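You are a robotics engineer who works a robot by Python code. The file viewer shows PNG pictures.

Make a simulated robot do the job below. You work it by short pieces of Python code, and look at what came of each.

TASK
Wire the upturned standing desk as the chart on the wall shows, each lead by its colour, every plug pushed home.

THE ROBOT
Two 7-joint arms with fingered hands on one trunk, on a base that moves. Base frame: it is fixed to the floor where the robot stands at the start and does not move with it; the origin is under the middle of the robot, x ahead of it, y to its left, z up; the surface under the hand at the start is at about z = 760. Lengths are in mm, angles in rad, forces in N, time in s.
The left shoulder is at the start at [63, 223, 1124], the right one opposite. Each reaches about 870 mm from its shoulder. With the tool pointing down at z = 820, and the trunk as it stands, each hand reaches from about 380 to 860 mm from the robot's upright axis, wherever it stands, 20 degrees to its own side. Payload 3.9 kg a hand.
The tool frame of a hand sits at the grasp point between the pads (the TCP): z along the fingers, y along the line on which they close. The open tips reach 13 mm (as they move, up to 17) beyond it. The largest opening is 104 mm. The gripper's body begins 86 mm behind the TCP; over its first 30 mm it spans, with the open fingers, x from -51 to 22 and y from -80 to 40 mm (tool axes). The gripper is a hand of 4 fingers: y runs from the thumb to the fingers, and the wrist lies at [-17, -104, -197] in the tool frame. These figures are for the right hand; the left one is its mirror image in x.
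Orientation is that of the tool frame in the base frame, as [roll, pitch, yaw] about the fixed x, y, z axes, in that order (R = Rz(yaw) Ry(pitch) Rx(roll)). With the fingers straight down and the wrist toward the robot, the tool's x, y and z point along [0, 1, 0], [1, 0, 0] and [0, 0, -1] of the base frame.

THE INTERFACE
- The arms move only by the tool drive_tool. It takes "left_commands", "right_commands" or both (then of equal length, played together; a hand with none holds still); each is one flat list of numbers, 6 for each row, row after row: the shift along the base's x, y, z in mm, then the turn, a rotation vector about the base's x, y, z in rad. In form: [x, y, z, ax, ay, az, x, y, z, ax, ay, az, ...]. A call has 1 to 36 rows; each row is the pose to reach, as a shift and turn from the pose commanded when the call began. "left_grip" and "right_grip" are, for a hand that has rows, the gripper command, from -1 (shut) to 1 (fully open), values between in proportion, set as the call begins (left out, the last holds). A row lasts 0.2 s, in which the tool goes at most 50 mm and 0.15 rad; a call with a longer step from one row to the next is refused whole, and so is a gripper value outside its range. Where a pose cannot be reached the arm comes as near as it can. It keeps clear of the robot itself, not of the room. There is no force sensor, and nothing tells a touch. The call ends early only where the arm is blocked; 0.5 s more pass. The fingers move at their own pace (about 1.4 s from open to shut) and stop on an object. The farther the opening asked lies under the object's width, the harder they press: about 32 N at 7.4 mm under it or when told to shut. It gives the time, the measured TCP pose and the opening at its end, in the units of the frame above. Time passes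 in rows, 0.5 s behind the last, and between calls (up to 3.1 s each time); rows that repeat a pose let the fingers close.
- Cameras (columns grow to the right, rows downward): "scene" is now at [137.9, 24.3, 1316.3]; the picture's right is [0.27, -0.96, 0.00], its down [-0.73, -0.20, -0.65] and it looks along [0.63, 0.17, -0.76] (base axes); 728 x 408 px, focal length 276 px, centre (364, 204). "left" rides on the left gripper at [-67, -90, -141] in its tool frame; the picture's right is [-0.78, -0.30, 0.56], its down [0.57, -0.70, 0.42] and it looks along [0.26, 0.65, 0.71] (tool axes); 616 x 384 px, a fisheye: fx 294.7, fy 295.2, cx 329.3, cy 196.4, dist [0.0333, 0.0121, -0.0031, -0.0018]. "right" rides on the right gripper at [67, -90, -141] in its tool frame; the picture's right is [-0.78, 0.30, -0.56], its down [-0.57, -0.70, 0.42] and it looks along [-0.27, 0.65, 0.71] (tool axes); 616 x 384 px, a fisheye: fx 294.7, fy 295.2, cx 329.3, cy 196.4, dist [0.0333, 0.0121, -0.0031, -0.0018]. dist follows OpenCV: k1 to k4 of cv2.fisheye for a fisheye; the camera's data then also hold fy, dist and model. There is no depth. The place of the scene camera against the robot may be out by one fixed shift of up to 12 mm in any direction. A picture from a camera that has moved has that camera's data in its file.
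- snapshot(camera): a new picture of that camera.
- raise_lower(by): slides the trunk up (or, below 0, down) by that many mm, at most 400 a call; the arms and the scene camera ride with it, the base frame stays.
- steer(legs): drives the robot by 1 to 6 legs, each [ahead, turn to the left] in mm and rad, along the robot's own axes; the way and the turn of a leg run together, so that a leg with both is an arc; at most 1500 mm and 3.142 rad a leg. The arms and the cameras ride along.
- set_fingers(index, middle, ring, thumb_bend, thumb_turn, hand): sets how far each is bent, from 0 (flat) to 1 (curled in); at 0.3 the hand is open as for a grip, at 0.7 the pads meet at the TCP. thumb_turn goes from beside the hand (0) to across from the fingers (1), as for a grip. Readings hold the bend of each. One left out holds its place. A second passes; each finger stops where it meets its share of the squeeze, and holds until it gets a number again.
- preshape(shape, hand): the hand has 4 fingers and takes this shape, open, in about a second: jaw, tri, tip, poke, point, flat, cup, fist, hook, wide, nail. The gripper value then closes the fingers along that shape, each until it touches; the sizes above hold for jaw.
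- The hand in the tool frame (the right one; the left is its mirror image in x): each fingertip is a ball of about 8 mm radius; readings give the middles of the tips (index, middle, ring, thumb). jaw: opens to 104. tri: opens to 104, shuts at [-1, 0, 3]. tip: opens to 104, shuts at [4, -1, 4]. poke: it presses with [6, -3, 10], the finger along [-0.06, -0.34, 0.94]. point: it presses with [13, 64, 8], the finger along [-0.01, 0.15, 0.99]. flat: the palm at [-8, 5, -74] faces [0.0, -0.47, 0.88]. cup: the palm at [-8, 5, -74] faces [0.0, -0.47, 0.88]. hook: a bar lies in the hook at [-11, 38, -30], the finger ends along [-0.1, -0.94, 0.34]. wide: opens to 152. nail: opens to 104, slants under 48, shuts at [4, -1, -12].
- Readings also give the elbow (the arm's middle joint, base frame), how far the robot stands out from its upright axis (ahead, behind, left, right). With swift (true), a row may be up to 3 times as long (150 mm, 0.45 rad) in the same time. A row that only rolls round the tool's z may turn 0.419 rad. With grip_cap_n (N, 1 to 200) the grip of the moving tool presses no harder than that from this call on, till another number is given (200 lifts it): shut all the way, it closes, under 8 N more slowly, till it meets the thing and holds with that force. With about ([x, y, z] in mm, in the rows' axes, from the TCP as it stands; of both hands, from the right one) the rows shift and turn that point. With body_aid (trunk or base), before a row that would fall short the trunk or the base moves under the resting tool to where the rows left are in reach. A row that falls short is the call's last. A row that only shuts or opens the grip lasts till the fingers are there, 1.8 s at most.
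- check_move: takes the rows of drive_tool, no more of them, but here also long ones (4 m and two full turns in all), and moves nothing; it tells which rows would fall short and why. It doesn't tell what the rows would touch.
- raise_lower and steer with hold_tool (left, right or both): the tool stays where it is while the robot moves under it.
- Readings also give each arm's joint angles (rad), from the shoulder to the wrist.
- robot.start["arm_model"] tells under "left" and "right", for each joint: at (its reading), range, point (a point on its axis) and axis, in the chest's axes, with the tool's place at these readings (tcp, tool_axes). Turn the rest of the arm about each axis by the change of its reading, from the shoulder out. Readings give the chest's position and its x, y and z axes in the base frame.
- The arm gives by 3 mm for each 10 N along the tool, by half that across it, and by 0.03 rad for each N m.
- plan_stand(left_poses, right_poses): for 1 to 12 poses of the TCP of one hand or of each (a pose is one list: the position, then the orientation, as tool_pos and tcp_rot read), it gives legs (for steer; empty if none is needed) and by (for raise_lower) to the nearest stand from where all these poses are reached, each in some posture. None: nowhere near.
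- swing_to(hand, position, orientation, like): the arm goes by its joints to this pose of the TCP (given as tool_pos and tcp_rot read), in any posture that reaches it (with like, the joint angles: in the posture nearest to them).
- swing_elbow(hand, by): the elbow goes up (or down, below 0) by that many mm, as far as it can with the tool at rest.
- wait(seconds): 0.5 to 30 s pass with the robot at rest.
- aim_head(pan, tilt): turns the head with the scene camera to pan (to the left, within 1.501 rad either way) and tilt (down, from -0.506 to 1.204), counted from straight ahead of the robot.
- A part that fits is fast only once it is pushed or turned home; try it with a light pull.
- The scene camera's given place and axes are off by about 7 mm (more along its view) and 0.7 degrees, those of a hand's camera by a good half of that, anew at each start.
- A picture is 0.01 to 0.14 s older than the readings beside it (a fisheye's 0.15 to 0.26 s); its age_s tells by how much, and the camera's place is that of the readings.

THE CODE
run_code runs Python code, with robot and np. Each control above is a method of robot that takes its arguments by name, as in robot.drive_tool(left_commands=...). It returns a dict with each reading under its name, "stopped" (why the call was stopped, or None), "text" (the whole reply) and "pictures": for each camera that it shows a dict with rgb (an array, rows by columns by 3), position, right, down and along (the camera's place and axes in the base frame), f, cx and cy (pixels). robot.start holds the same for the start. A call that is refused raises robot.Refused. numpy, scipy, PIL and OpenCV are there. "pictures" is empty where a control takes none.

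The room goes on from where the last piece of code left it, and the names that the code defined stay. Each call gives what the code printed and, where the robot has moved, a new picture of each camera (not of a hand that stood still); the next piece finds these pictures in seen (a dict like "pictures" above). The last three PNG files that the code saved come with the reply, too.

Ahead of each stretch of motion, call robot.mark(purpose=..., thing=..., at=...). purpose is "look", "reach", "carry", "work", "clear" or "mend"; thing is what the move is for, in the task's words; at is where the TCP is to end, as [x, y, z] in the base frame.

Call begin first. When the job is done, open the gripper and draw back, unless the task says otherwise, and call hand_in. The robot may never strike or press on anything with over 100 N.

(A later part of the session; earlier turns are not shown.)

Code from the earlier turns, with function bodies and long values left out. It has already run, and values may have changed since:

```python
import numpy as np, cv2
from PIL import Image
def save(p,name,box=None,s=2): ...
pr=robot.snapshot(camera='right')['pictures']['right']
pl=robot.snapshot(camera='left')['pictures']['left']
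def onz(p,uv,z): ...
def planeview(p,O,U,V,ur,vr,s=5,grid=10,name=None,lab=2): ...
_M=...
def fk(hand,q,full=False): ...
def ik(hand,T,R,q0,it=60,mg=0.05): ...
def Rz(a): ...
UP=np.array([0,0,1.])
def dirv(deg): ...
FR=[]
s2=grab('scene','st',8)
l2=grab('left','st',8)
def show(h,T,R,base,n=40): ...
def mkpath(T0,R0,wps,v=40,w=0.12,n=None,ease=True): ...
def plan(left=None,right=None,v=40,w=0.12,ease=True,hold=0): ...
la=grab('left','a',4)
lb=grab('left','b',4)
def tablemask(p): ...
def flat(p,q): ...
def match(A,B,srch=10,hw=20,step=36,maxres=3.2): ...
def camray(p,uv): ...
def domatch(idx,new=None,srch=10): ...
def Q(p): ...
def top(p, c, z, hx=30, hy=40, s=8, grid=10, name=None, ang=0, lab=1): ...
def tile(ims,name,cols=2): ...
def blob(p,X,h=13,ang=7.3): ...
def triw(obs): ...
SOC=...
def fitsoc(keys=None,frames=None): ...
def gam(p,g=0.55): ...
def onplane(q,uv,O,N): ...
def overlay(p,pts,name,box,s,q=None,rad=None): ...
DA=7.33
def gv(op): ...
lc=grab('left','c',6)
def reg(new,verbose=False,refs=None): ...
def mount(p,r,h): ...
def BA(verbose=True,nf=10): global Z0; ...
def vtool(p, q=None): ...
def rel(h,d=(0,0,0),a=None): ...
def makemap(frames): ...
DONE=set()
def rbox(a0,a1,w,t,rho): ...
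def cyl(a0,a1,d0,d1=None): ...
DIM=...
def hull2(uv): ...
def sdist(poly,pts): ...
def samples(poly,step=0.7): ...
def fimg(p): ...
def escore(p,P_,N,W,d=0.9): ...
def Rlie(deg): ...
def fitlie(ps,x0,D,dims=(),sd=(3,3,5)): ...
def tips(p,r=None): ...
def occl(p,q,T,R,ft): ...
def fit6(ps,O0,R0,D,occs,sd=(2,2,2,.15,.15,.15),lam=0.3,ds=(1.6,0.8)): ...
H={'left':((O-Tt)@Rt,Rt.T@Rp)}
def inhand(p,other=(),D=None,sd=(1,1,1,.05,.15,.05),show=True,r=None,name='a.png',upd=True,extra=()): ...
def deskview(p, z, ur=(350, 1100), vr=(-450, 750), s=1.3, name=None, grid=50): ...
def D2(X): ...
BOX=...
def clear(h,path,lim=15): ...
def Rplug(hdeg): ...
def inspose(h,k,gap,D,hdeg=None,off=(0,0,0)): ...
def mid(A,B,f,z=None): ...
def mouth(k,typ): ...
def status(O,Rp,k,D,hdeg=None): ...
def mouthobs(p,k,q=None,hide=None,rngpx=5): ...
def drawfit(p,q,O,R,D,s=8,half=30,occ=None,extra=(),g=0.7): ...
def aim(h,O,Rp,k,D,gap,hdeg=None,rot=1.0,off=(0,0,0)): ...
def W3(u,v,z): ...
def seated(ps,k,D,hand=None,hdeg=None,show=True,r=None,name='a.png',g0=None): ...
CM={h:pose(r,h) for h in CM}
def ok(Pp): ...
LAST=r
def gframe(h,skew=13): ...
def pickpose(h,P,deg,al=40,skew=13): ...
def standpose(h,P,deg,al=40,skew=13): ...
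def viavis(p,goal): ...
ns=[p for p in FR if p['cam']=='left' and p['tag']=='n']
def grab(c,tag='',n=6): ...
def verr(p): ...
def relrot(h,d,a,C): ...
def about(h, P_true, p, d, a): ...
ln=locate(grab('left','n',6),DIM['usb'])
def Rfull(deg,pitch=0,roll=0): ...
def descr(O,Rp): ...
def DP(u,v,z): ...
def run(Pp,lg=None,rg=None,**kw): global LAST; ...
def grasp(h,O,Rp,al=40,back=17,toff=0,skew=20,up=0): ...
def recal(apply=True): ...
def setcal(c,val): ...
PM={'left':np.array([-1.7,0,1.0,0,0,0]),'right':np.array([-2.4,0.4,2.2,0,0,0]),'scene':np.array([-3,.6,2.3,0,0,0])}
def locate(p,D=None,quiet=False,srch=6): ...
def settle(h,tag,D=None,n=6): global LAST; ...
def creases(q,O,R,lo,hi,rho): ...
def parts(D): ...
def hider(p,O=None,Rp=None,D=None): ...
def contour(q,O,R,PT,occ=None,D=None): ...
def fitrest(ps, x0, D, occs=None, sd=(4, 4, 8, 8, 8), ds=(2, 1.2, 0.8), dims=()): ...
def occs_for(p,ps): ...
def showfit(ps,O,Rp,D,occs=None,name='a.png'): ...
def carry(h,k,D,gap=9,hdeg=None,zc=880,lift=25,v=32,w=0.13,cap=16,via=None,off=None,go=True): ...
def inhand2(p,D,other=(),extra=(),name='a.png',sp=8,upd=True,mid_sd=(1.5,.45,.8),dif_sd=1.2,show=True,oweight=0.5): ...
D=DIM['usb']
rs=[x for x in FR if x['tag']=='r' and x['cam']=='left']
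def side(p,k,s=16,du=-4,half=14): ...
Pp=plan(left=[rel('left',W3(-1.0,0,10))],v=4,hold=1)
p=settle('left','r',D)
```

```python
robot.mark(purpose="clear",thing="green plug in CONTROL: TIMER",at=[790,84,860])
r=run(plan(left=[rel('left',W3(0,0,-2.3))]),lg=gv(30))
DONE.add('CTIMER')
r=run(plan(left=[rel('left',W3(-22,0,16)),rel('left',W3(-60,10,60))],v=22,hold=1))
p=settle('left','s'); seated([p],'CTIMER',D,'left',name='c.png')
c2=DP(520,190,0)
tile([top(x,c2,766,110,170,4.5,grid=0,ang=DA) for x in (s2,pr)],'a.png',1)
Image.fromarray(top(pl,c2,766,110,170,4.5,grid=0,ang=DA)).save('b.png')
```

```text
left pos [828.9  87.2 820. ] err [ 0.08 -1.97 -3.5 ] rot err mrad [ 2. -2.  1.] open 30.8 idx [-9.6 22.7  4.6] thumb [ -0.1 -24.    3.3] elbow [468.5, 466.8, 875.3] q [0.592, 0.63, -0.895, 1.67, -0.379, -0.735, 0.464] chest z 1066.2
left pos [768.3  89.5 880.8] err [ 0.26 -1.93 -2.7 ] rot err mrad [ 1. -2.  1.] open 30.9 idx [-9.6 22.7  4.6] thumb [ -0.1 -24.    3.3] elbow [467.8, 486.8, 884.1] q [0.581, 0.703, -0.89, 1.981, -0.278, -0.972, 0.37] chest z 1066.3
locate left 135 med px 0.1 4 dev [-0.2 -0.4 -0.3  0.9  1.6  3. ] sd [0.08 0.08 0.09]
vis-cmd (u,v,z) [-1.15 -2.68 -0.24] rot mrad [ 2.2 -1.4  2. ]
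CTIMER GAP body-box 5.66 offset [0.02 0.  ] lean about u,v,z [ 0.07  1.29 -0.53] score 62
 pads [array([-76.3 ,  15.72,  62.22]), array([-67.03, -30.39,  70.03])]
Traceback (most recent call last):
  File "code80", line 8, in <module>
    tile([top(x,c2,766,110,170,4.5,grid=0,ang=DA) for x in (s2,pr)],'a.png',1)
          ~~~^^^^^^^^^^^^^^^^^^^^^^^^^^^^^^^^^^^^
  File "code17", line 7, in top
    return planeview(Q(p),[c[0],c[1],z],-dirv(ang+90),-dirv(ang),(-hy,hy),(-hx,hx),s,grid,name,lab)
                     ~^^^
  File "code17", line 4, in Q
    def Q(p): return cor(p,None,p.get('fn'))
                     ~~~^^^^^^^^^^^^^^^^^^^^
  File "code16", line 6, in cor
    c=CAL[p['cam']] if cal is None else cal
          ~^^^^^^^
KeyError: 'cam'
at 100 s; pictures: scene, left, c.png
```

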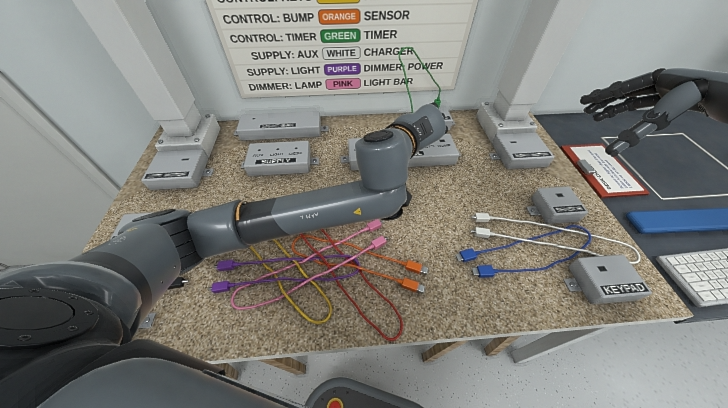

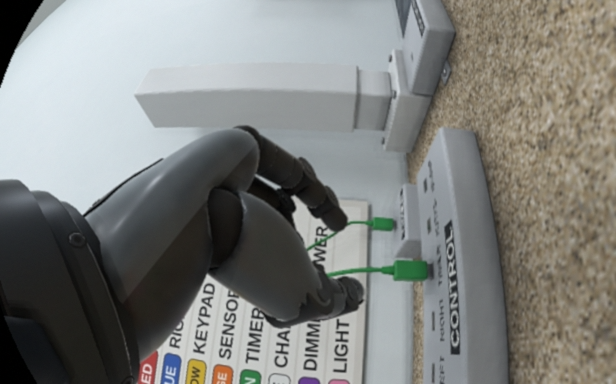

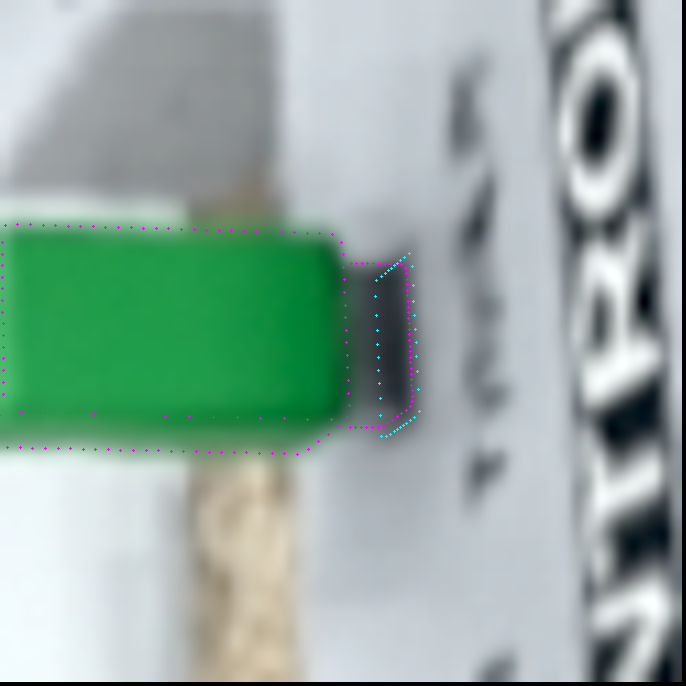

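```python
rs_=locate(grab('right','s',10))
seated([p],'TIMER',D,show=False); seated([rs_],'TIMER',D,show=False); seated([rs_],'CTIMER',D,show=False); seated([p,rs_],'CTIMER',D,show=False)
tile([side(p,'CTIMER'),side(p,'TIMER'),side(rs_,'CTIMER'),side(rs_,'TIMER')],'c.png',4)
tile([top(x,c2,766,110,170,4.5,grid=0,ang=DA) for x in (s2,FR[1])],'a.png',1)
Image.fromarray(top(FR[2],c2,766,110,170,4.5,grid=0,ang=DA)).save('b.png')
```

```text
locate right 319 med px 0.04 3 dev [-0.2  1.1  0.5  1.   1.3 -1. ] sd [0.19 0.18 0.16]
TIMER GAP body-box 5.07 offset [-0.03 -0.11] lean about u,v,z [ 1.53 -0.34 -0.83] score 62
TIMER GAP body-box 4.41 offset [ 0.01 -0.07] lean about u,v,z [2.32 0.93 0.61] score 66
CTIMER GAP body-box 6.46 offset [ 0.05 -0.04] lean about u,v,z [ 2.28  0.87 -0.75] score 66
CTIMER GAP body-box 5.51 offset [ 0.09 -0.02] lean about u,v,z [ 0.45  2.27 -0.55] score 63
at 100 s; pictures: c.png, a.png, b.png
```

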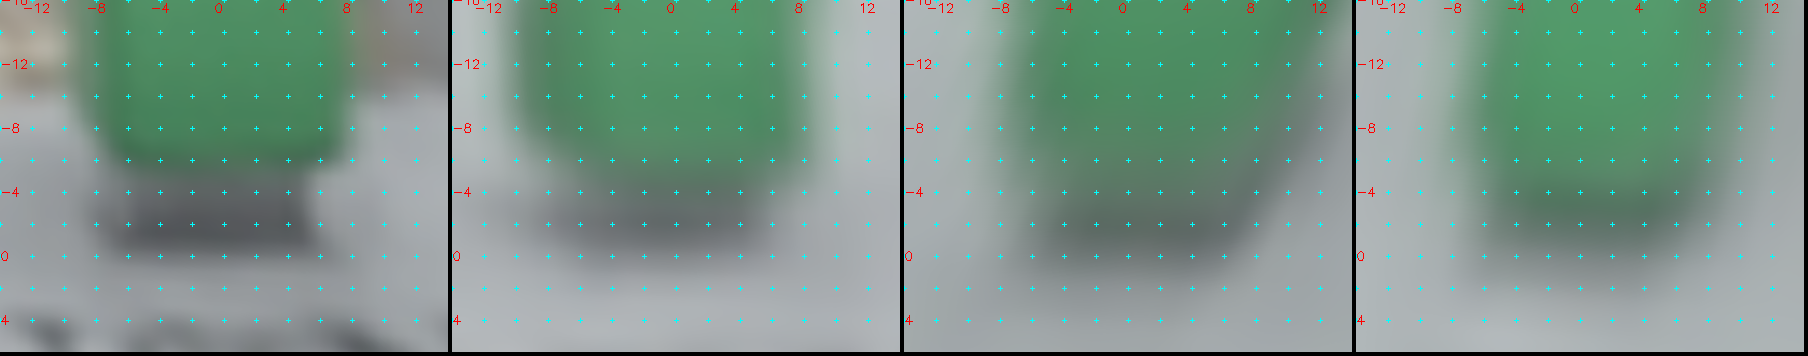

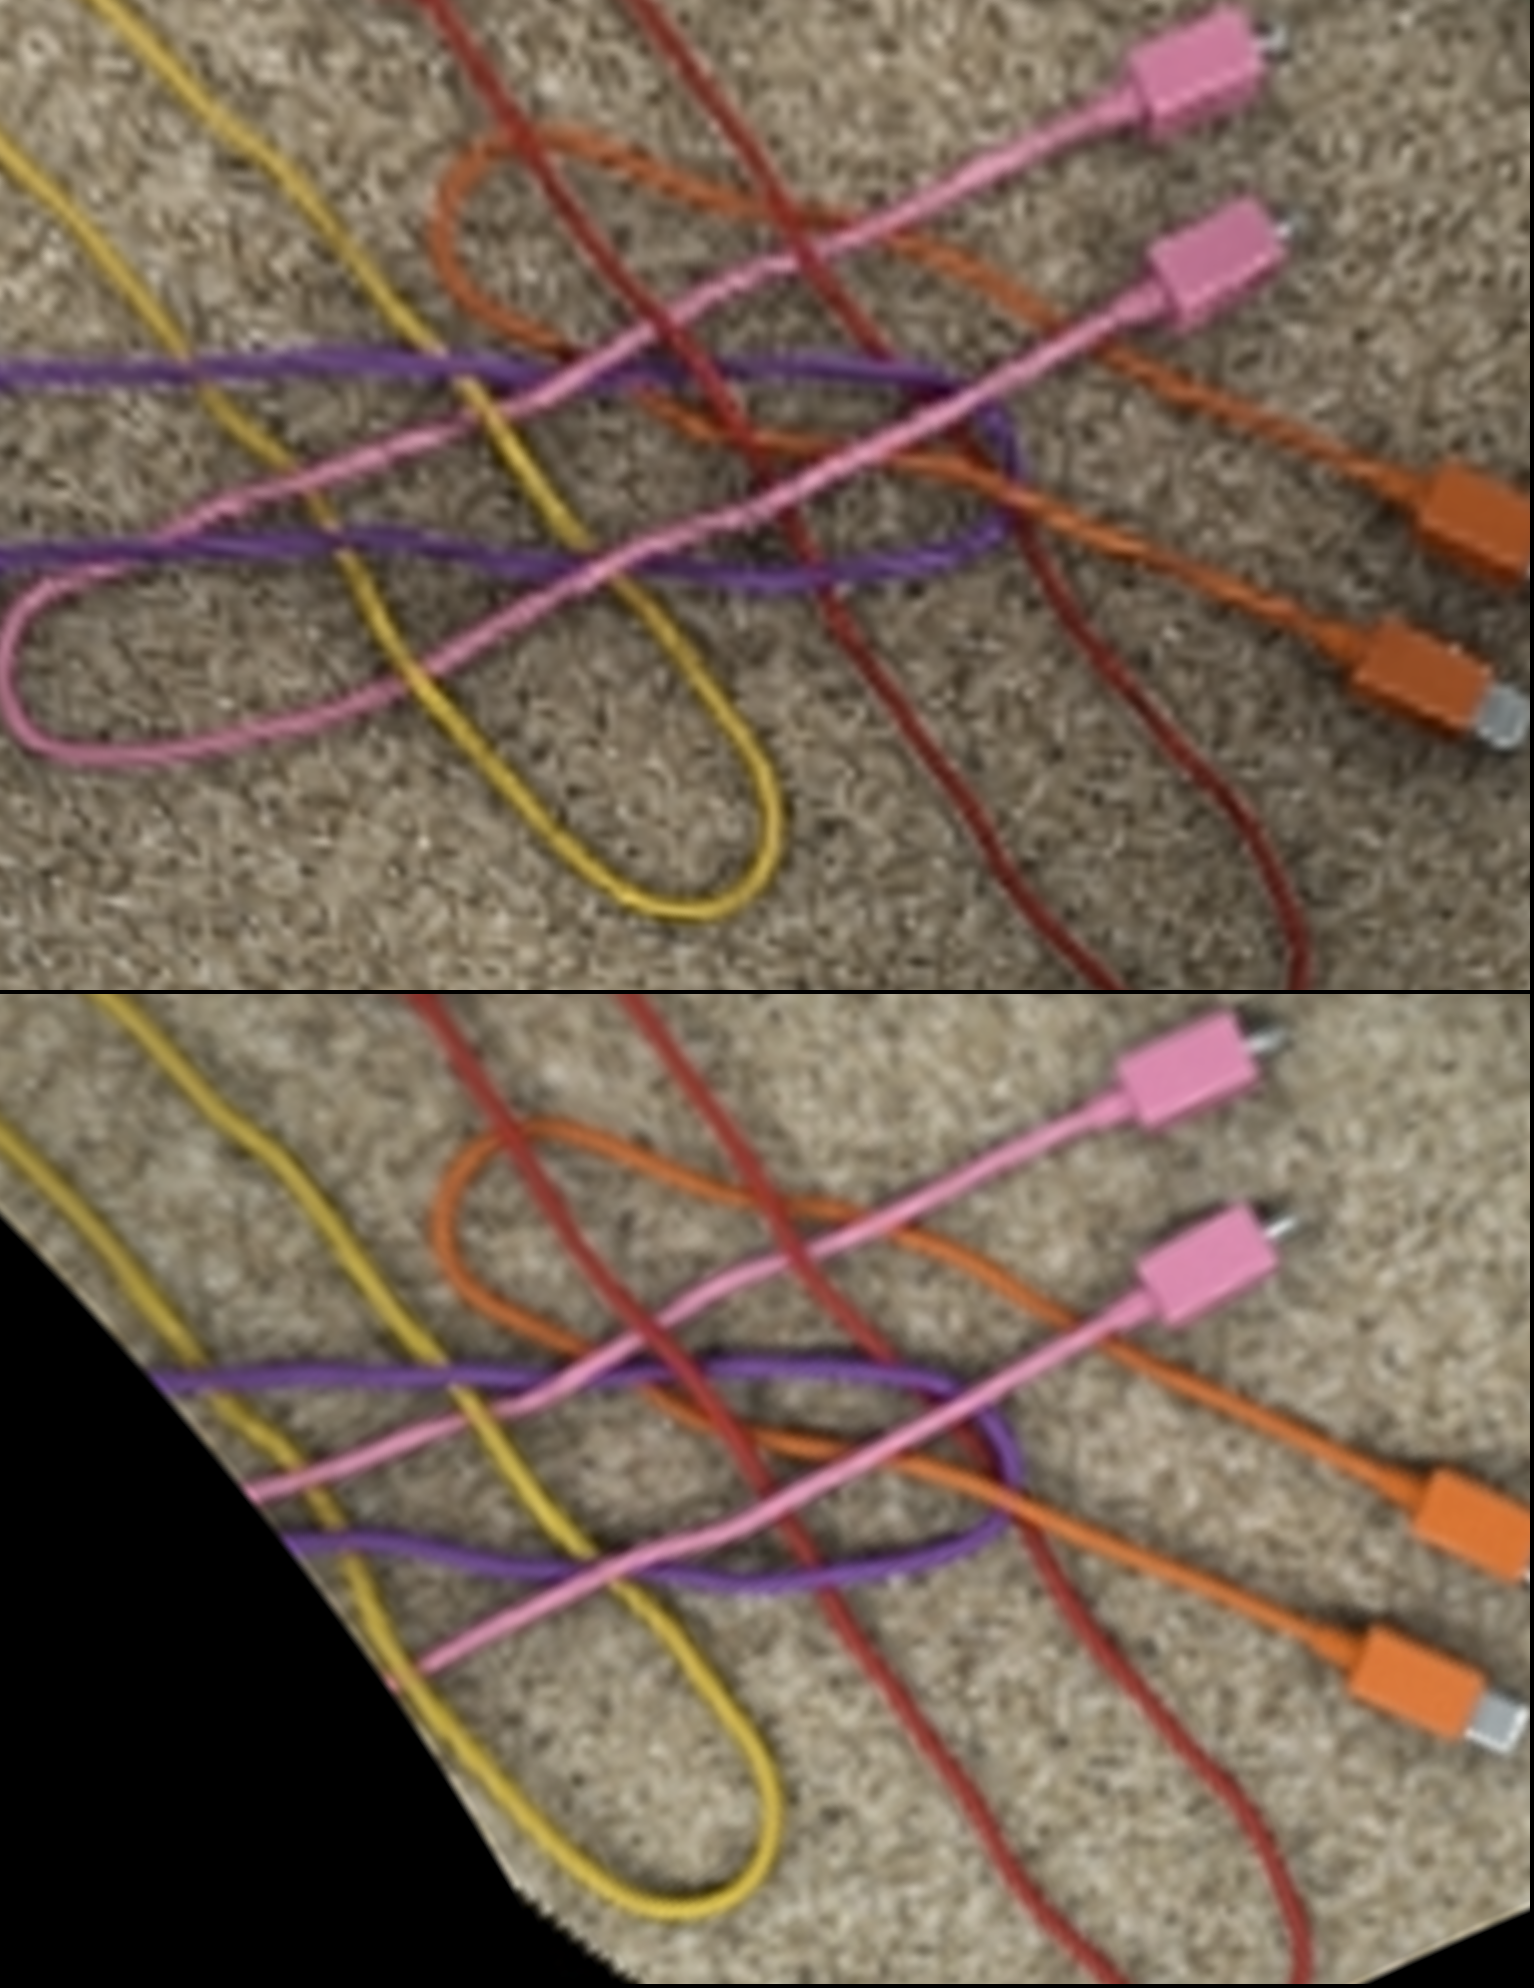

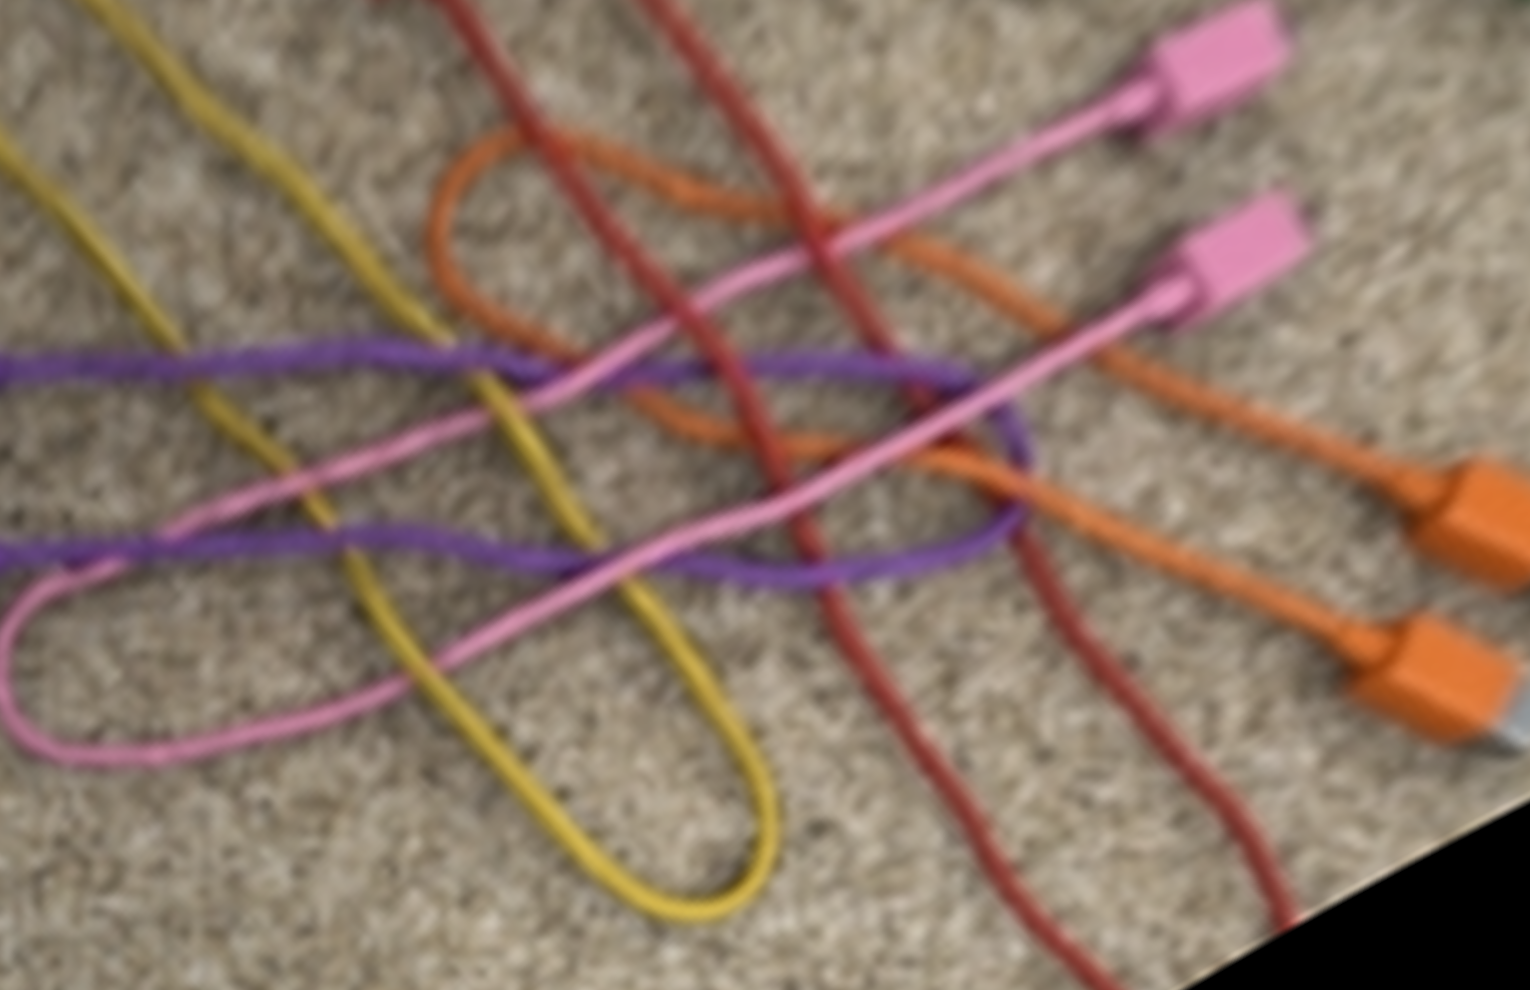

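```python
pk=onz(Q(s2),[381,237],768); print(pk)
tile([top(lc if 0 else la,(585,168),773,40,45,8,ang=DA),top(FR[1],(585,168),773,40,45,8,ang=DA),top(l2,DP(525,465,0),773,40,45,8,ang=DA),top(s2,DP(525,465,0),773,40,45,8,ang=DA)],'a.png')
```

```text
[601.49 154.52 768.  ]
at 100 s; pictures: a.png
```

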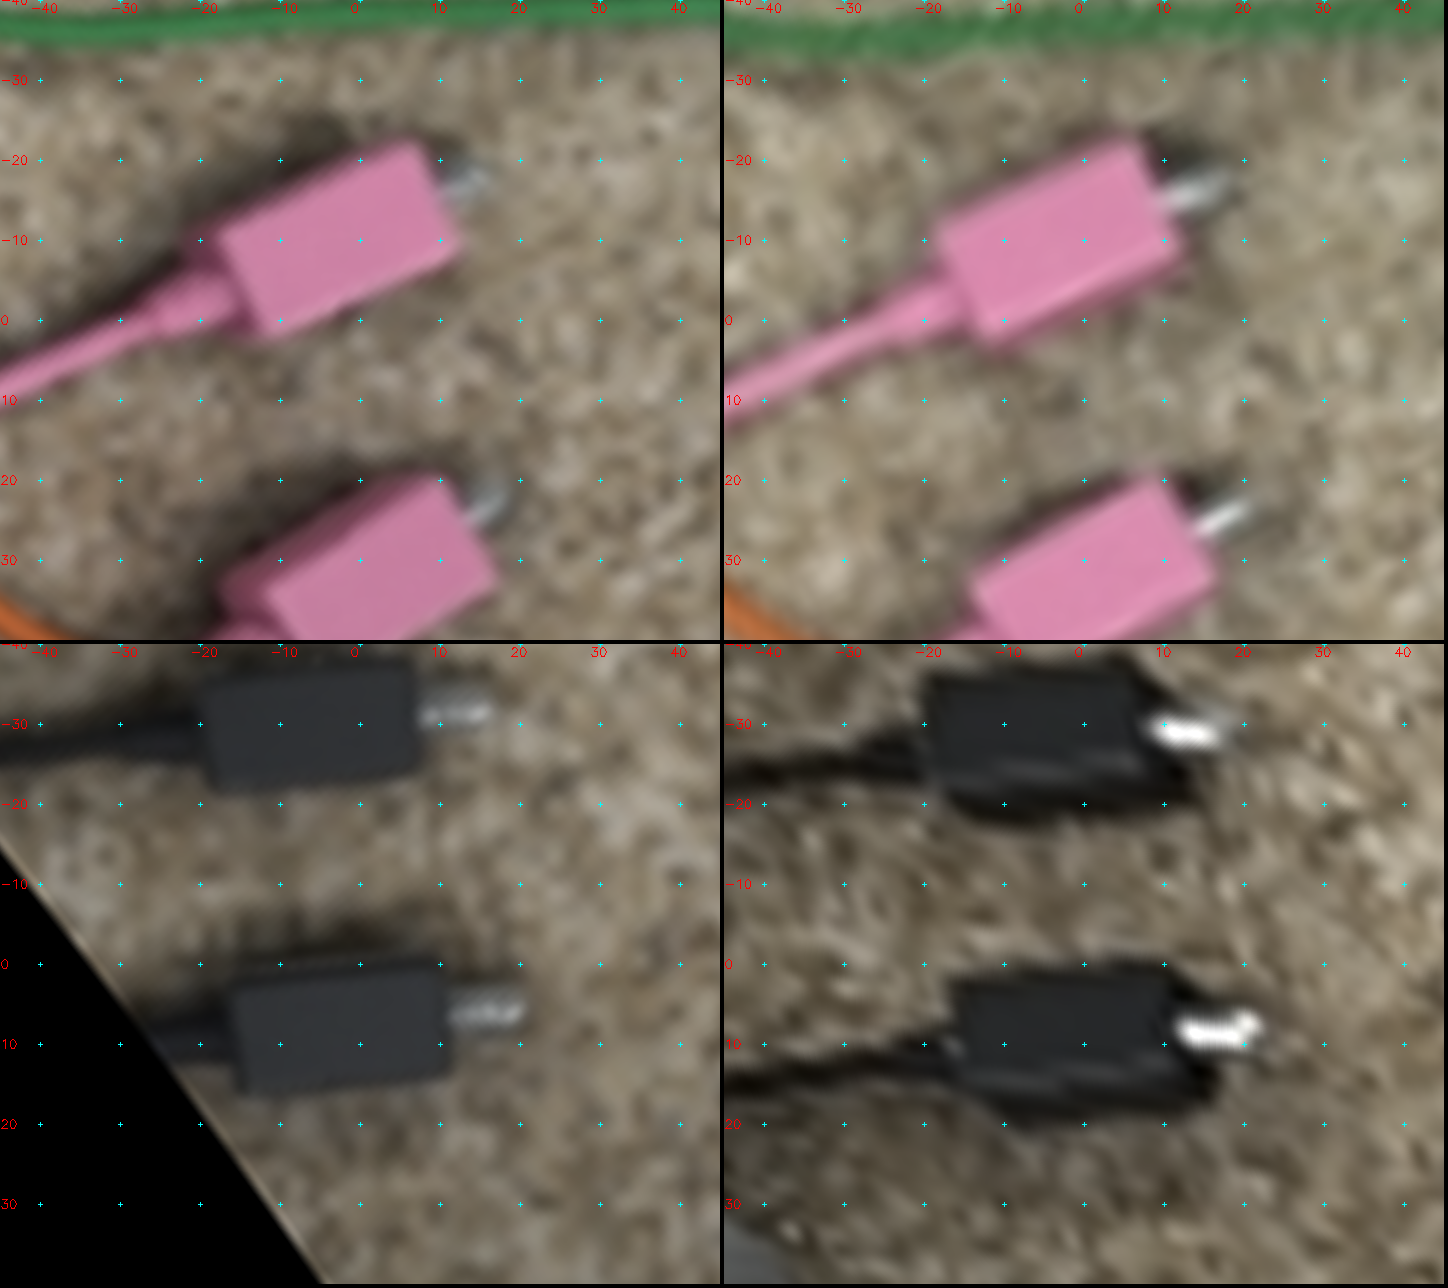

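```python
def at(c,u,v): return np.array([c[0],c[1],0])-u*dirv(DA+90)-v*dirv(DA)
DIM['barrel']=dict(L=27.2,W=15,T=12.4,l=10,w=5.5,t=0,rho=1.2)
o=at((585,168),9.5,-15.5); ps=[la,FR[1],lb,s2]
O,Rp,E=fitrest(ps,[o[0],o[1],-58,0,0],DIM['barrel'],sd=(3,3,6,1,1),dims=('L','W','T','l'))
showfit(ps[:3],O,Rp,E,name='b.png'); PK=(O,Rp)
o=at(DP(525,465,0),7,-31); ps=[l2,s2,FR[2]]
Ob,Rb=fitrest(ps,[o[0],o[1],-78,0,0],DIM['barrel'],sd=(3,3,6,1,1)); showfit(ps,Ob,Rb,DIM['barrel'])
```

```text
O [601.57 160.62 768.46] desk [617.14  82.55 768.46] dir -57.9 pitch(nose down) -0.1 roll 0.1
score 48.8 {'L': 27.11, 'W': 15.57, 'T': 12.47, 'l': 8.13}
O [493.05 524.85 768.4 ] desk [555.98 457.65 768.4 ] dir -76.5 pitch(nose down) -0.0 roll 0.2
score 55.3 {}
at 100 s; pictures: b.png, a.png
```

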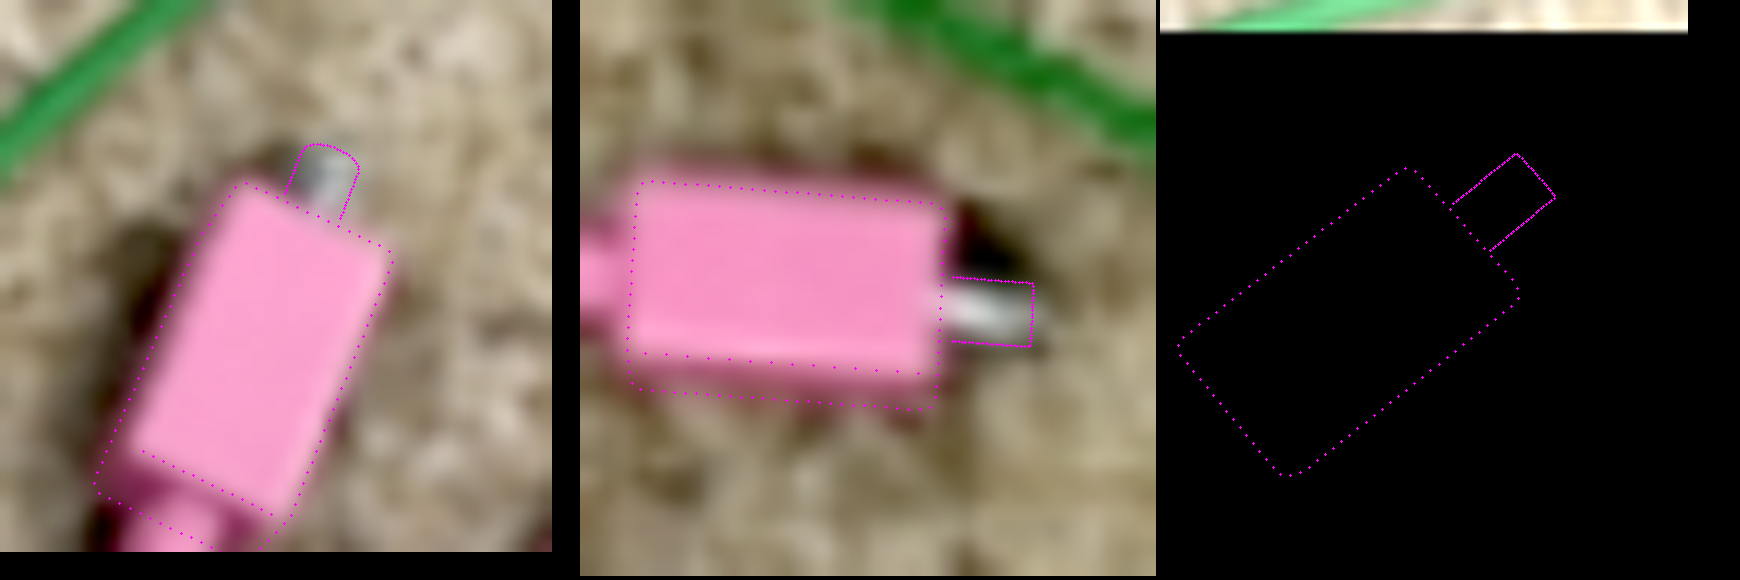

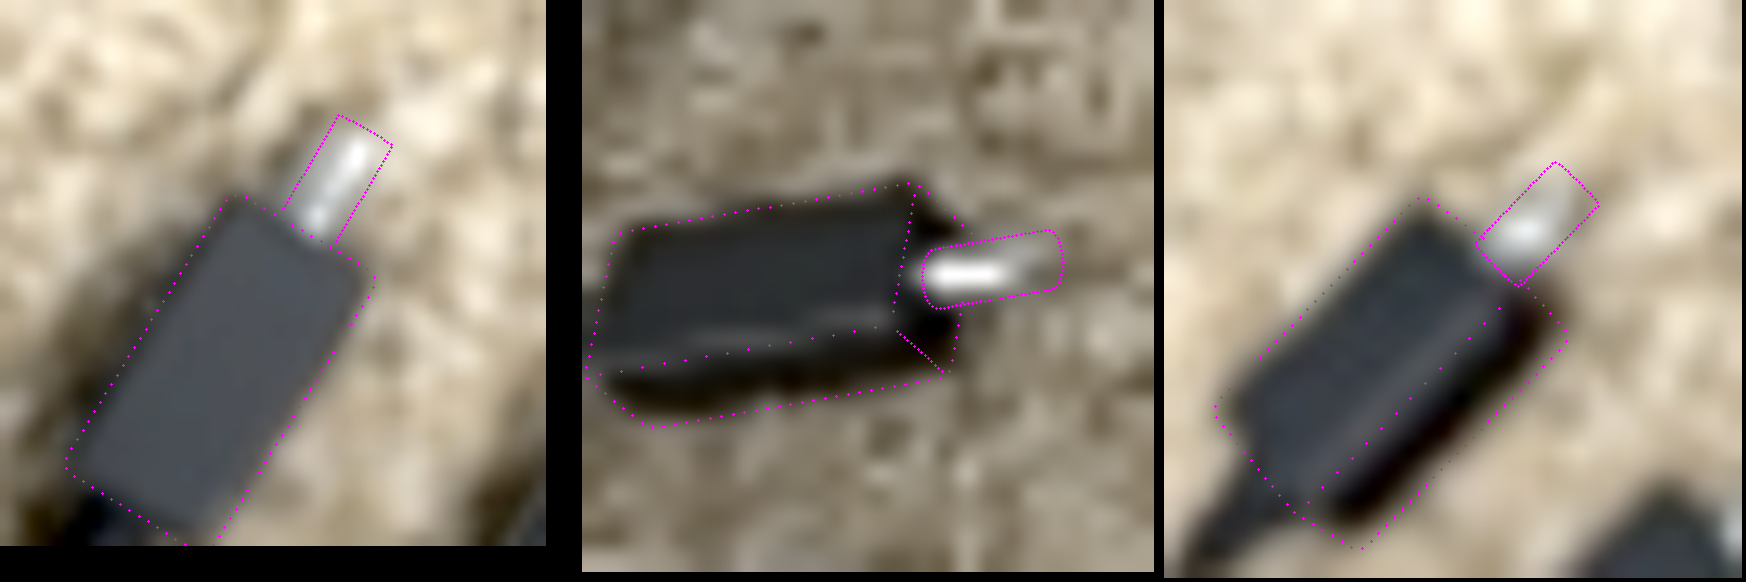

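```python
o=at(DP(525,465,0),11,7); ps=[l2,s2,FR[2]]
Ob2,Rb2=fitrest(ps,[o[0],o[1],-78,0,0],DIM['barrel'],sd=(3,3,6,1,1))
for nm,(O,Rp) in (('far',(Ob,Rb)),('near',(Ob2,Rb2))):
    for al in (42,35):
        for back in (17,13):
            print(nm,al,back,end=' '); clear('left',[grasp('left',O,Rp,al,back,toff=3.5,skew=14)],14)
print(LAST['left_joint angles'])
for hd in (-15,7,25): print(hd); show('left',*grasp('left',Ob,Rb,40,15,3.5,14),(133,187,hd,1066),16)
```

```text
O [456.06 516.45 768.41] desk [518.22 454.04 768.41] dir -76.7 pitch(nose down) 0.1 roll 0.3
score 55.3 {}
far 42 17 clear left [(-8.1, ('idxPIP', 'DIMMER'), 0), (2.2, ('idxDIP', 'DIMMER'), 0), (4.1, ('ringPIP', 'desk'), 0), (4.9, ('midPIP', 'DIMMER'), 0), (10.2, ('idxDIP', 'desk'), 0), (11.9, ('ringDIP', 'desk'), 0), (12.4, ('midPIP', 'desk'), 0)]
far 42 13 clear left [(-8.2, ('idxPIP', 'DIMMER'), 0), (4.1, ('ringPIP', 'desk'), 0), (4.4, ('midPIP', 'DIMMER'), 0), (5.3, ('idxDIP', 'DIMMER'), 0), (10.2, ('idxDIP', 'desk'), 0), (11.9, ('ringDIP', 'desk'), 0), (12.4, ('midPIP', 'desk'), 0)]
far 35 17 clear left [(-5.0, ('idxPIP', 'DIMMER'), 0), (3.1, ('idxDIP', 'DIMMER'), 0), (4.7, ('midPIP', 'DIMMER'), 0), (11.3, ('idxDIP', 'desk'), 0), (11.5, ('ringPIP', 'desk'), 0)]
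far 35 13 clear left [(-5.0, ('idxPIP', 'DIMMER'), 0), (4.3, ('midPIP', 'DIMMER'), 0), (6.4, ('idxDIP', 'DIMMER'), 0), (11.3, ('idxDIP', 'desk'), 0), (11.5, ('ringPIP', 'desk'), 0)]
near 42 17 clear left [(-4.1, ('ringDIP', 'CHG'), 0), (4.2, ('ringPIP', 'desk'), 0), (7.6, ('palm2', 'CHG'), 0), (8.1, ('thMCP', 'CHG'), 0), (10.3, ('idxDIP', 'desk'), 0), (11.9, ('ringDIP', 'desk'), 0), (12.5, ('midPIP', 'desk'), 0)]
near 42 13 clear left [(-3.7, ('ringDIP', 'CHG'), 0), (4.2, ('ringPIP', 'desk'), 0), (7.9, ('palm2', 'CHG'), 0), (10.2, ('thMCP', 'CHG'), 0), (10.3, ('idxDIP', 'desk'), 0), (11.9, ('ringDIP', 'desk'), 0), (12.5, ('midPIP', 'desk'), 0)]
near 35 17 clear left [(-4.0, ('ringDIP', 'CHG'), 0), (11.4, ('idxDIP', 'desk'), 0), (11.6, ('ringPIP', 'desk'), 0), (13.8, ('thMCP', 'CHG'), 0)]
near 35 13 clear left [(-3.6, ('ringDIP', 'CHG'), 0), (11.4, ('idxDIP', 'desk'), 0), (11.6, ('ringPIP', 'desk'), 0)]
[0.581, 0.703, -0.89, 1.981, -0.278, -0.972, 0.37]
-15
   [ 2.92  1.47  1.85  2.07 -1.71 -0.82 -1.82] [ 348.  597. 1266.] 0.05
   [2.23 1.21 2.32 2.46 1.87 1.22 0.95] [ 458.  535. 1247.] 0.05
   [2.35 1.28 2.25 2.46 1.84 1.13 0.93] [ 435.  549. 1258.] 0.06
7
   [-0.18 -0.15  0.53  2.43  0.66 -1.71  0.26] [152. 385. 778.] 0.08
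   [-0.81  1.05  0.29  2.44  1.07 -0.67  0.95] [  4. 639. 977.] 0.07
   [ 0.33  2.13 -0.95  2.28 -2.81 -0.04 -0.76] [ 150.  672. 1204.] 0.05
   [-0.53  0.51  0.49  2.11 -1.9   1.16 -2.84] [ 30. 546. 847.] 0.16
   [-1.05  1.49  0.35  2.09 -1.09  0.25 -2.95] [  53.  683. 1086.] 0.05
   [ 0.32  2.15 -0.95  2.41  2.81  0.07 -0.1 ] [ 149.  670. 1207.] 0.05
   [ 0.13  2.18 -0.8   2.45  2.49  0.16  0.24] [ 159.  665. 1217.] 0.06
25
   [ 0.08 -0.35  0.28  2.23  0.35 -1.78  0.11] [185. 355. 795.] 0.05
   [-0.06  1.22 -0.36  2.31  1.02 -0.71  1.09] [  3. 669. 956.] 0.2
   [ 0.37  1.6  -0.93  2.32  0.85 -0.34  1.48] [  36.  703. 1063.] 0.19
   [ 0.4   1.6  -0.97  2.32  0.83 -0.33  1.5 ] [  38.  703. 1067.] 0.19
   [ 0.94  1.67 -1.62  2.28  0.42 -0.16  1.94] [  62.  707. 1106.] 0.24
   [ 1.98  1.43 -2.46  2.09 -2.74 -0.   -0.78] [ 150.  687. 1201.] 0.1
   [-0.09  0.36  0.21  1.99 -2.16  1.37 -2.87] [ 57. 515. 796.] 0.13
   [ 0.41  1.56 -0.89  1.99 -1.35  0.34 -2.62] [  45.  705. 1059.] 0.38
   [ 0.91  1.65 -1.5   2.03 -1.05  0.16 -2.84] [  68.  708. 1101.] 0.16
   [ 1.19  1.65 -1.89  2.1  -0.56  0.03  2.95] [  77.  708. 1120.] 0.05
at 100 s; pictures: none, as the robot has not moved
```

```python
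DIM['barrel']=dict(L=27.2,W=15,T=12.3,l=9.7,w=5.5,t=0,rho=1.2); D=DIM['barrel']
sn=locate(grab('scene','t',8)); o=at((585,168),13,26); ps=[sn,rs_]
O2,Rp2=fitrest(ps,[o[0],o[1],-55,0,0],D,sd=(3,3,6,1,1)); showfit(ps,O2,Rp2,D)
def approach(h,O,Rp,al=42,back=16,toff=3.5,up=15,via=None,zc=870,v=38,w=0.14):
    gp=grasp(h,O,Rp,al,back,toff,14,up); gp=(gp[0]-PM[h][:3]+W3(0,1.5 if h=='left' else 0,0),gp[1]); pre=(gp[0]+UP*30,gp[1])
    Pp=plan(**{h:(via if via is not None else [mid(CM[h],pre,0.7,zc)])+[pre,gp]},v=v,w=w,hold=1); print('rows',len(Pp[h]))
    clear(h,Pp[h]+[grasp(h,O,Rp,al,back,toff,14)],10); return Pp
Pp=approach('left',O2,Rp2); print(ok(Pp))
show('left',*Pp['left'][-1],(133,187,-15,1066),16);show('left',*Pp['left'][-1],(133,187,7,1110),16)
```

```text
locate scene 412 med px 0.04 0 dev [0.  0.3 0.2 0.7 0.8 1. ] sd [0.2  0.21 0.14]
O [560.82 152.27 768.36] desk [575.66  79.47 768.36] dir -53.5 pitch(nose down) 0.3 roll 0.4
score 51.0 {}
rows 20
clear left [(4.6, ('ringPIP', 'desk'), 20)]
True
   [-0.46  0.06 -0.85  2.35 -0.9  -1.39  1.88] [144. 402. 797.] 0.17
   [-0.52 -0.02 -0.85  2.34 -0.94 -1.33  1.83] [126. 383. 805.] 0.17
   [-0.53 -0.03 -0.85  2.34 -0.95 -1.32  1.82] [123. 380. 806.] 0.18
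   [-0.53 -0.03 -0.85  2.34 -0.95 -1.32  1.82] [123. 380. 806.] 0.18
   [-0.57 -0.07 -0.84  2.33 -0.97 -1.29  1.78] [113. 368. 812.] 0.18
   [-0.61 -0.12 -0.85  2.33 -0.99 -1.24  1.75] [103. 355. 819.] 0.19
   [-0.65 -0.16 -0.85  2.32 -1.01 -1.21  1.72] [ 94. 343. 826.] 0.19
   [-0.78 -0.3  -0.87  2.31 -1.07 -1.09  1.62] [ 71. 307. 852.] 0.11
   [-0.84 -0.35 -0.88  2.3  -1.09 -1.03  1.58] [ 63. 291. 865.] 0.05
   [ 0.11  0.3  -1.19  2.1  -0.54 -1.51  2.21] [213. 480. 829.] 0.41
   [ 0.46  0.48 -1.4   2.15 -0.31 -1.63  2.54] [304. 532. 873.] 0.36
   [-0.71 -0.35 -0.97  1.99 -1.   -0.94  1.52] [ 52. 265. 891.] 0.05
   [-0.71 -0.35 -0.97  1.99 -1.   -0.94  1.52] [ 52. 265. 891.] 0.05
   [-0.71 -0.35 -0.97  1.99 -1.   -0.94  1.52] [ 52. 265. 891.] 0.05
   [ 0.91  0.59 -1.7   2.22 -0.02 -1.67  2.95] [401. 548. 964.] 0.05
   [ 1.4   0.55 -2.01  2.26  0.26 -1.57 -2.91] [ 467.  509. 1080.] 0.09
   [ 1.53  0.51 -2.09  2.27  0.33 -1.52 -2.8 ] [ 477.  488. 1115.] 0.2
at 100 s; pictures: scene, a.png
```

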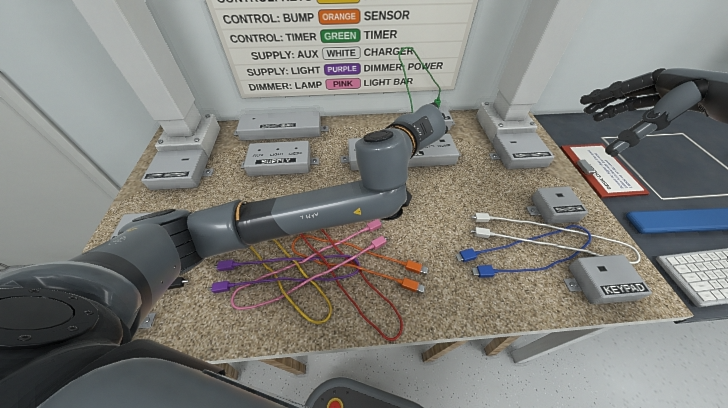

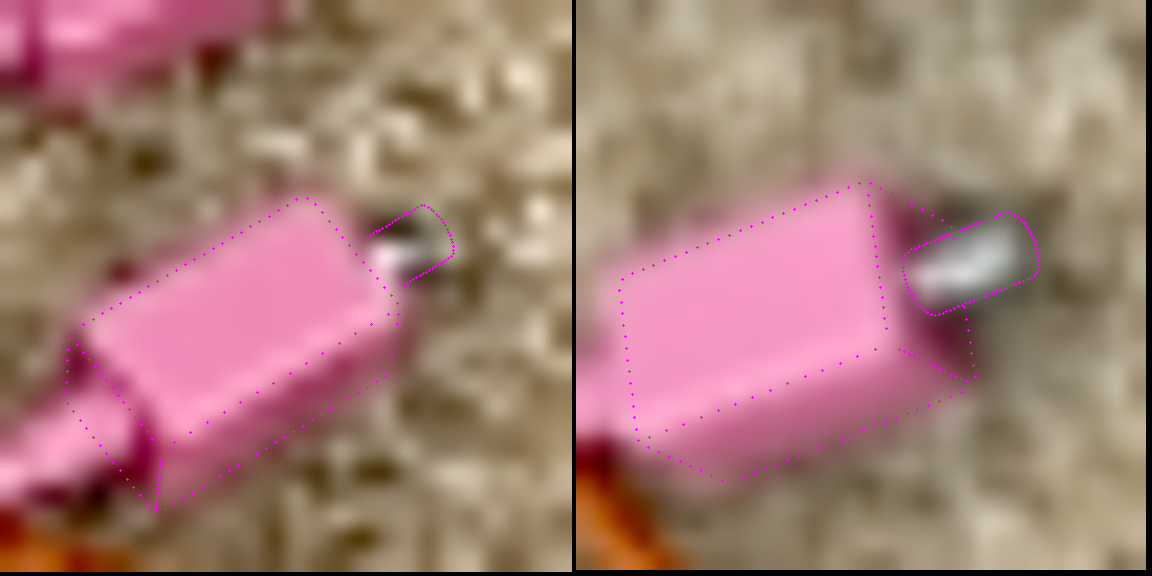

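```python
def base_now(): r=LAST; return (r['chest position'][0],r['chest position'][1],np.degrees(r['robot x, y, heading'][2]),r['chest position'][2])
def boxdist(X):
    X=D2(X); return min((np.linalg.norm(np.maximum(0,np.maximum([u0,v0,z0]-X,X-[u1,v1,z1]))),b) for b,(u0,u1,v0,v1,z0,z1) in BOX.items())
def simarm(h,path,base=None,q0=None,pr=True):
    bx,by,hd,cz=base or base_now(); B=Rz(np.radians(hd)); C=np.array([bx,by,cz]); q=np.array(q0 if q0 is not None else LAST[h+'_joint angles']); rg=_M[h][5]; worst=(999,); mm=9; fail=[]
    for n,(T,R) in enumerate(path):
        q,o=ik(h,B.T@(T-C),B.T@R,q,80,0.1)
        if not o: fail.append(n)
        pts=fk(h,q,True)[2]@B.T+C; mm=min(mm,(q-rg[:,0]).min(),(rg[:,1]-q).min())
        for f in np.linspace(0,1,5):
            for nm,X,rad in (('upper',pts[1]+f*(pts[3]-pts[1]),70),('fore',pts[3]+f*(pts[5]-pts[3]),70 if f<.3 else 65)):
                d,b=boxdist(X)
                if d-rad<worst[0]: worst=(round(float(d-rad)),nm,b,n)
    if pr: print(h,'fail',fail,'margin %.2f'%mm,'worst',worst,'end q',q,'elbow',pts[3].round(0))
    return q
def ride(pose_,dh,dz):
    bx,by=LAST['robot x, y, heading'][:2]; B=Rz(np.radians(dh)); C=np.array([bx,by,0]); return B@(pose_[0]-C)+C+UP*dz,B@pose_[1]
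gp=Pp['left'][-1]; Hs=grasp('left',O2,Rp2,42,16,3.5,19); Hsave=H['left']; H['left']=((O2-Hs[0])@Hs[1],Hs[1].T@Rp2)
for dh,dz in ((0,0),(0,55),(20,0),(20,55),(35,30)):
    b=base_now(); b=(b[0],b[1],b[2]+dh,b[3]+dz); st=ride(CM['left'],dh,dz); print(dh,dz)
    q=simarm('left',mkpath(*st,[mid(st,gp,.7,870),gp]),b)
    for hd in (7,40):
        tg=inspose('left','DLAMP',0,D,hd); simarm('left',mkpath(*gp,[mid(gp,tg,.25,880),mid(gp,tg,.8,880),tg]),b,q)
H['left']=Hsave
```

```text
0 0
left fail [] margin 0.16 worst (-42, 'upper', 'desk', 10) end q [-0.41  0.12 -0.86  2.35 -0.87 -1.45  1.94] elbow [162. 418. 793.]
left fail [1, 2, 3, 4, 5, 6, 7, 8, 9, 10, 11, 12] margin 0.10 worst (9, 'fore', 'desk', 5) end q [-0.79  0.48  0.9   1.8  -1.1   1.18  0.94] elbow [ 98. 565. 894.]
left fail [1, 2, 3, 4, 5, 6, 7, 8, 9, 10, 11, 12, 13, 14, 15, 16, 17, 18] margin 0.10 worst (-21, 'fore', 'CHG', 12) end q [-1.05  0.36  0.7   2.41  1.01 -0.5  -0.97] elbow [ 30. 527. 932.]
0 55
left fail [] margin 0.28 worst (13, 'fore', 'desk', 10) end q [-0.48  0.15 -0.82  2.23 -0.88 -1.28  2.04] elbow [144. 431. 856.]
left fail [2, 3, 4, 5, 6, 7, 8, 9, 10, 11, 12] margin 0.10 worst (74, 'fore', 'desk', 6) end q [-0.77  0.45  0.8   1.72 -1.1   1.14  0.8 ] elbow [ 99. 555. 938.]
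left fail [2, 3, 4, 5, 6, 7, 8, 9, 10, 11, 12, 13, 14, 15, 16, 17] margin 0.10 worst (67, 'fore', 'desk', 8) end q [-1.05  0.38  0.55  2.4   0.95 -0.36 -1.02] elbow [ 32. 529. 986.]
20 0
left fail [] margin 0.34 worst (-17, 'upper', 'CHG', 3) end q [-0.18  0.02 -1.04  2.15 -0.75 -1.45  1.84] elbow [146. 391. 779.]
left fail [3, 4, 5, 6, 7, 8, 9, 10, 11, 12, 13, 14, 15, 16] margin 0.10 worst (4, 'fore', 'CHG', 20) end q [ 0.2   0.04  0.97  2.16  1.17 -1.9  -1.76] elbow [255. 454. 787.]
left fail [3, 4, 5, 6, 7, 8, 9, 10, 11, 12, 13, 14, 15, 16, 17, 18] margin 0.10 worst (31, 'fore', 'CHG', 16) end q [-0.08 -0.18  0.61  2.41  0.63 -1.33 -1.46] elbow [188. 381. 778.]
20 55
left fail [] margin 0.41 worst (27, 'fore', 'CHG', 4) end q [-0.26  0.05 -1.    2.04 -0.79 -1.27  1.92] elbow [122. 398. 837.]
left fail [4, 5, 6, 7, 8, 9, 10, 11] margin 0.10 worst (97, 'fore', 'desk', 0) end q [-0.57  1.03  0.21  1.72 -0.76  0.77  0.71] elbow [ 60. 650. 997.]
left fail [4, 5, 6, 7, 8, 9, 10, 11, 12, 13, 14, 15, 16] margin 0.10 worst (73, 'fore', 'CHG', 14) end q [-0.51  0.35  0.28  2.34  0.73 -0.72 -1.09] elbow [ 47. 503. 877.]
35 30
left fail [] margin 0.36 worst (54, 'upper', 'desk', 7) end q [-0.1  -0.04 -1.16  1.95 -0.68 -1.32  1.82] elbow [118. 376. 809.]
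left fail [6, 7, 8, 9, 10, 11, 12] margin 0.10 worst (90, 'fore', 'desk', 0) end q [ 0.37  1.62 -0.98  1.87  0.21  0.5   0.12] elbow [  77.  709. 1099.]
left fail [7, 8, 9, 10, 11, 12, 13] margin 0.10 worst (82, 'fore', 'CHG', 18) end q [-0.22  0.81 -0.15  2.23  0.49 -0.57 -0.57] elbow [ 21. 603. 894.]
at 100 s; pictures: none, as the robot has not moved
```

```python
import inspect, time
names=['grab','locate','settle','Q','vtool','verr','tips','top','at','side','tile','overlay','fitrest','occs_for','showfit','fit6','descr','Rfull','inhand','inhand2','status','seated','mouth','plan','ok','run','rel','relrot','about','mid','viavis','grasp','approach','carry','inspose','aim','standpose','pickpose','Rpick','Rins','gv','clear','simarm','base_now','ride','show','recal','setcal','deskview','gam','save']
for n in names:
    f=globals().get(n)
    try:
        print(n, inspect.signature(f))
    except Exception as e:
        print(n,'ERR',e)
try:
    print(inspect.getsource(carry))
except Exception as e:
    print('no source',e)
p=grab('scene','s_now',1)
save(gam(p['rgb']) if False else p['rgb'],'scene_now.png') if False else None
print(type(p), p.keys() if hasattr(p,'keys') else '')
```

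```text
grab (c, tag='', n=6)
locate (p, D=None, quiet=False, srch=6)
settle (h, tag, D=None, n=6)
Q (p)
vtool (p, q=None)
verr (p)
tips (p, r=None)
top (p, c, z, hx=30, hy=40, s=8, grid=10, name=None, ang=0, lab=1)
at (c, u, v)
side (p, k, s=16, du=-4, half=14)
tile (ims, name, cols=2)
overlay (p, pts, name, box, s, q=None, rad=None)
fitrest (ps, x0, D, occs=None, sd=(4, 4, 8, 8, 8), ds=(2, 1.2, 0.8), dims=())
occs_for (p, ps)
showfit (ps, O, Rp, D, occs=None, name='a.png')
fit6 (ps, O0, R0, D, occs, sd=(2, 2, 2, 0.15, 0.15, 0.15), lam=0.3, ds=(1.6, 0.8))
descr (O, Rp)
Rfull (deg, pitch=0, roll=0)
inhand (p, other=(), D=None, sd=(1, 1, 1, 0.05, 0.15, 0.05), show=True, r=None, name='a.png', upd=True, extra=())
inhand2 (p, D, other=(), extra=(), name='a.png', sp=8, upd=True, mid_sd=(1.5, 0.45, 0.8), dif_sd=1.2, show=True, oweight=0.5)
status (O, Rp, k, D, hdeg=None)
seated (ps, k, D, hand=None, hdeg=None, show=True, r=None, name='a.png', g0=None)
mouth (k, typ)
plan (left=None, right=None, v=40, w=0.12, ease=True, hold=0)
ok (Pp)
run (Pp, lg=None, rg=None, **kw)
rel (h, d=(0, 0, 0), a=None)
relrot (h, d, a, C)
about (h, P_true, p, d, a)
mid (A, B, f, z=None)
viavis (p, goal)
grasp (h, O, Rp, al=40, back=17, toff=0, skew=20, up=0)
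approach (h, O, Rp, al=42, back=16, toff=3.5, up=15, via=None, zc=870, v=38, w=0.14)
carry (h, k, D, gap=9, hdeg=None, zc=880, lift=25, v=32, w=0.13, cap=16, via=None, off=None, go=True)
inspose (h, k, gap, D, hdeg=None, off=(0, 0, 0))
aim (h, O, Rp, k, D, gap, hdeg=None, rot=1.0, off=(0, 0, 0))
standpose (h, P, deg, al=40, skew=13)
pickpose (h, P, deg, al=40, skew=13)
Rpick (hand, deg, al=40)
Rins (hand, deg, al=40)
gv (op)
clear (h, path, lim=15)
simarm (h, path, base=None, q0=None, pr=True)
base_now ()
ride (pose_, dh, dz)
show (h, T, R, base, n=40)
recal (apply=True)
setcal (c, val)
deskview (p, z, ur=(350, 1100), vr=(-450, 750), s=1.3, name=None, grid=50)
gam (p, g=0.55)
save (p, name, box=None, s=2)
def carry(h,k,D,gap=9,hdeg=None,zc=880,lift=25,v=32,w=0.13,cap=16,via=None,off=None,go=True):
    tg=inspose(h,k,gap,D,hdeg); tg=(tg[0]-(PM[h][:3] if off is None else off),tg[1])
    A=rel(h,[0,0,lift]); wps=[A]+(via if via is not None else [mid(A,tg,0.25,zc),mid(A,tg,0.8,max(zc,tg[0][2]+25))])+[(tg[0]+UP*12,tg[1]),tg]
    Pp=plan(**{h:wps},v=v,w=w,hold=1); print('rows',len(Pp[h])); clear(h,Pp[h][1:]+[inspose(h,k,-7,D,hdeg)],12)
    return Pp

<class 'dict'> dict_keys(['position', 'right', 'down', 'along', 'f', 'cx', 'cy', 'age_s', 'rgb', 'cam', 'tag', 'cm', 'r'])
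at 100 s; pictures: none, as the robot has not moved
```

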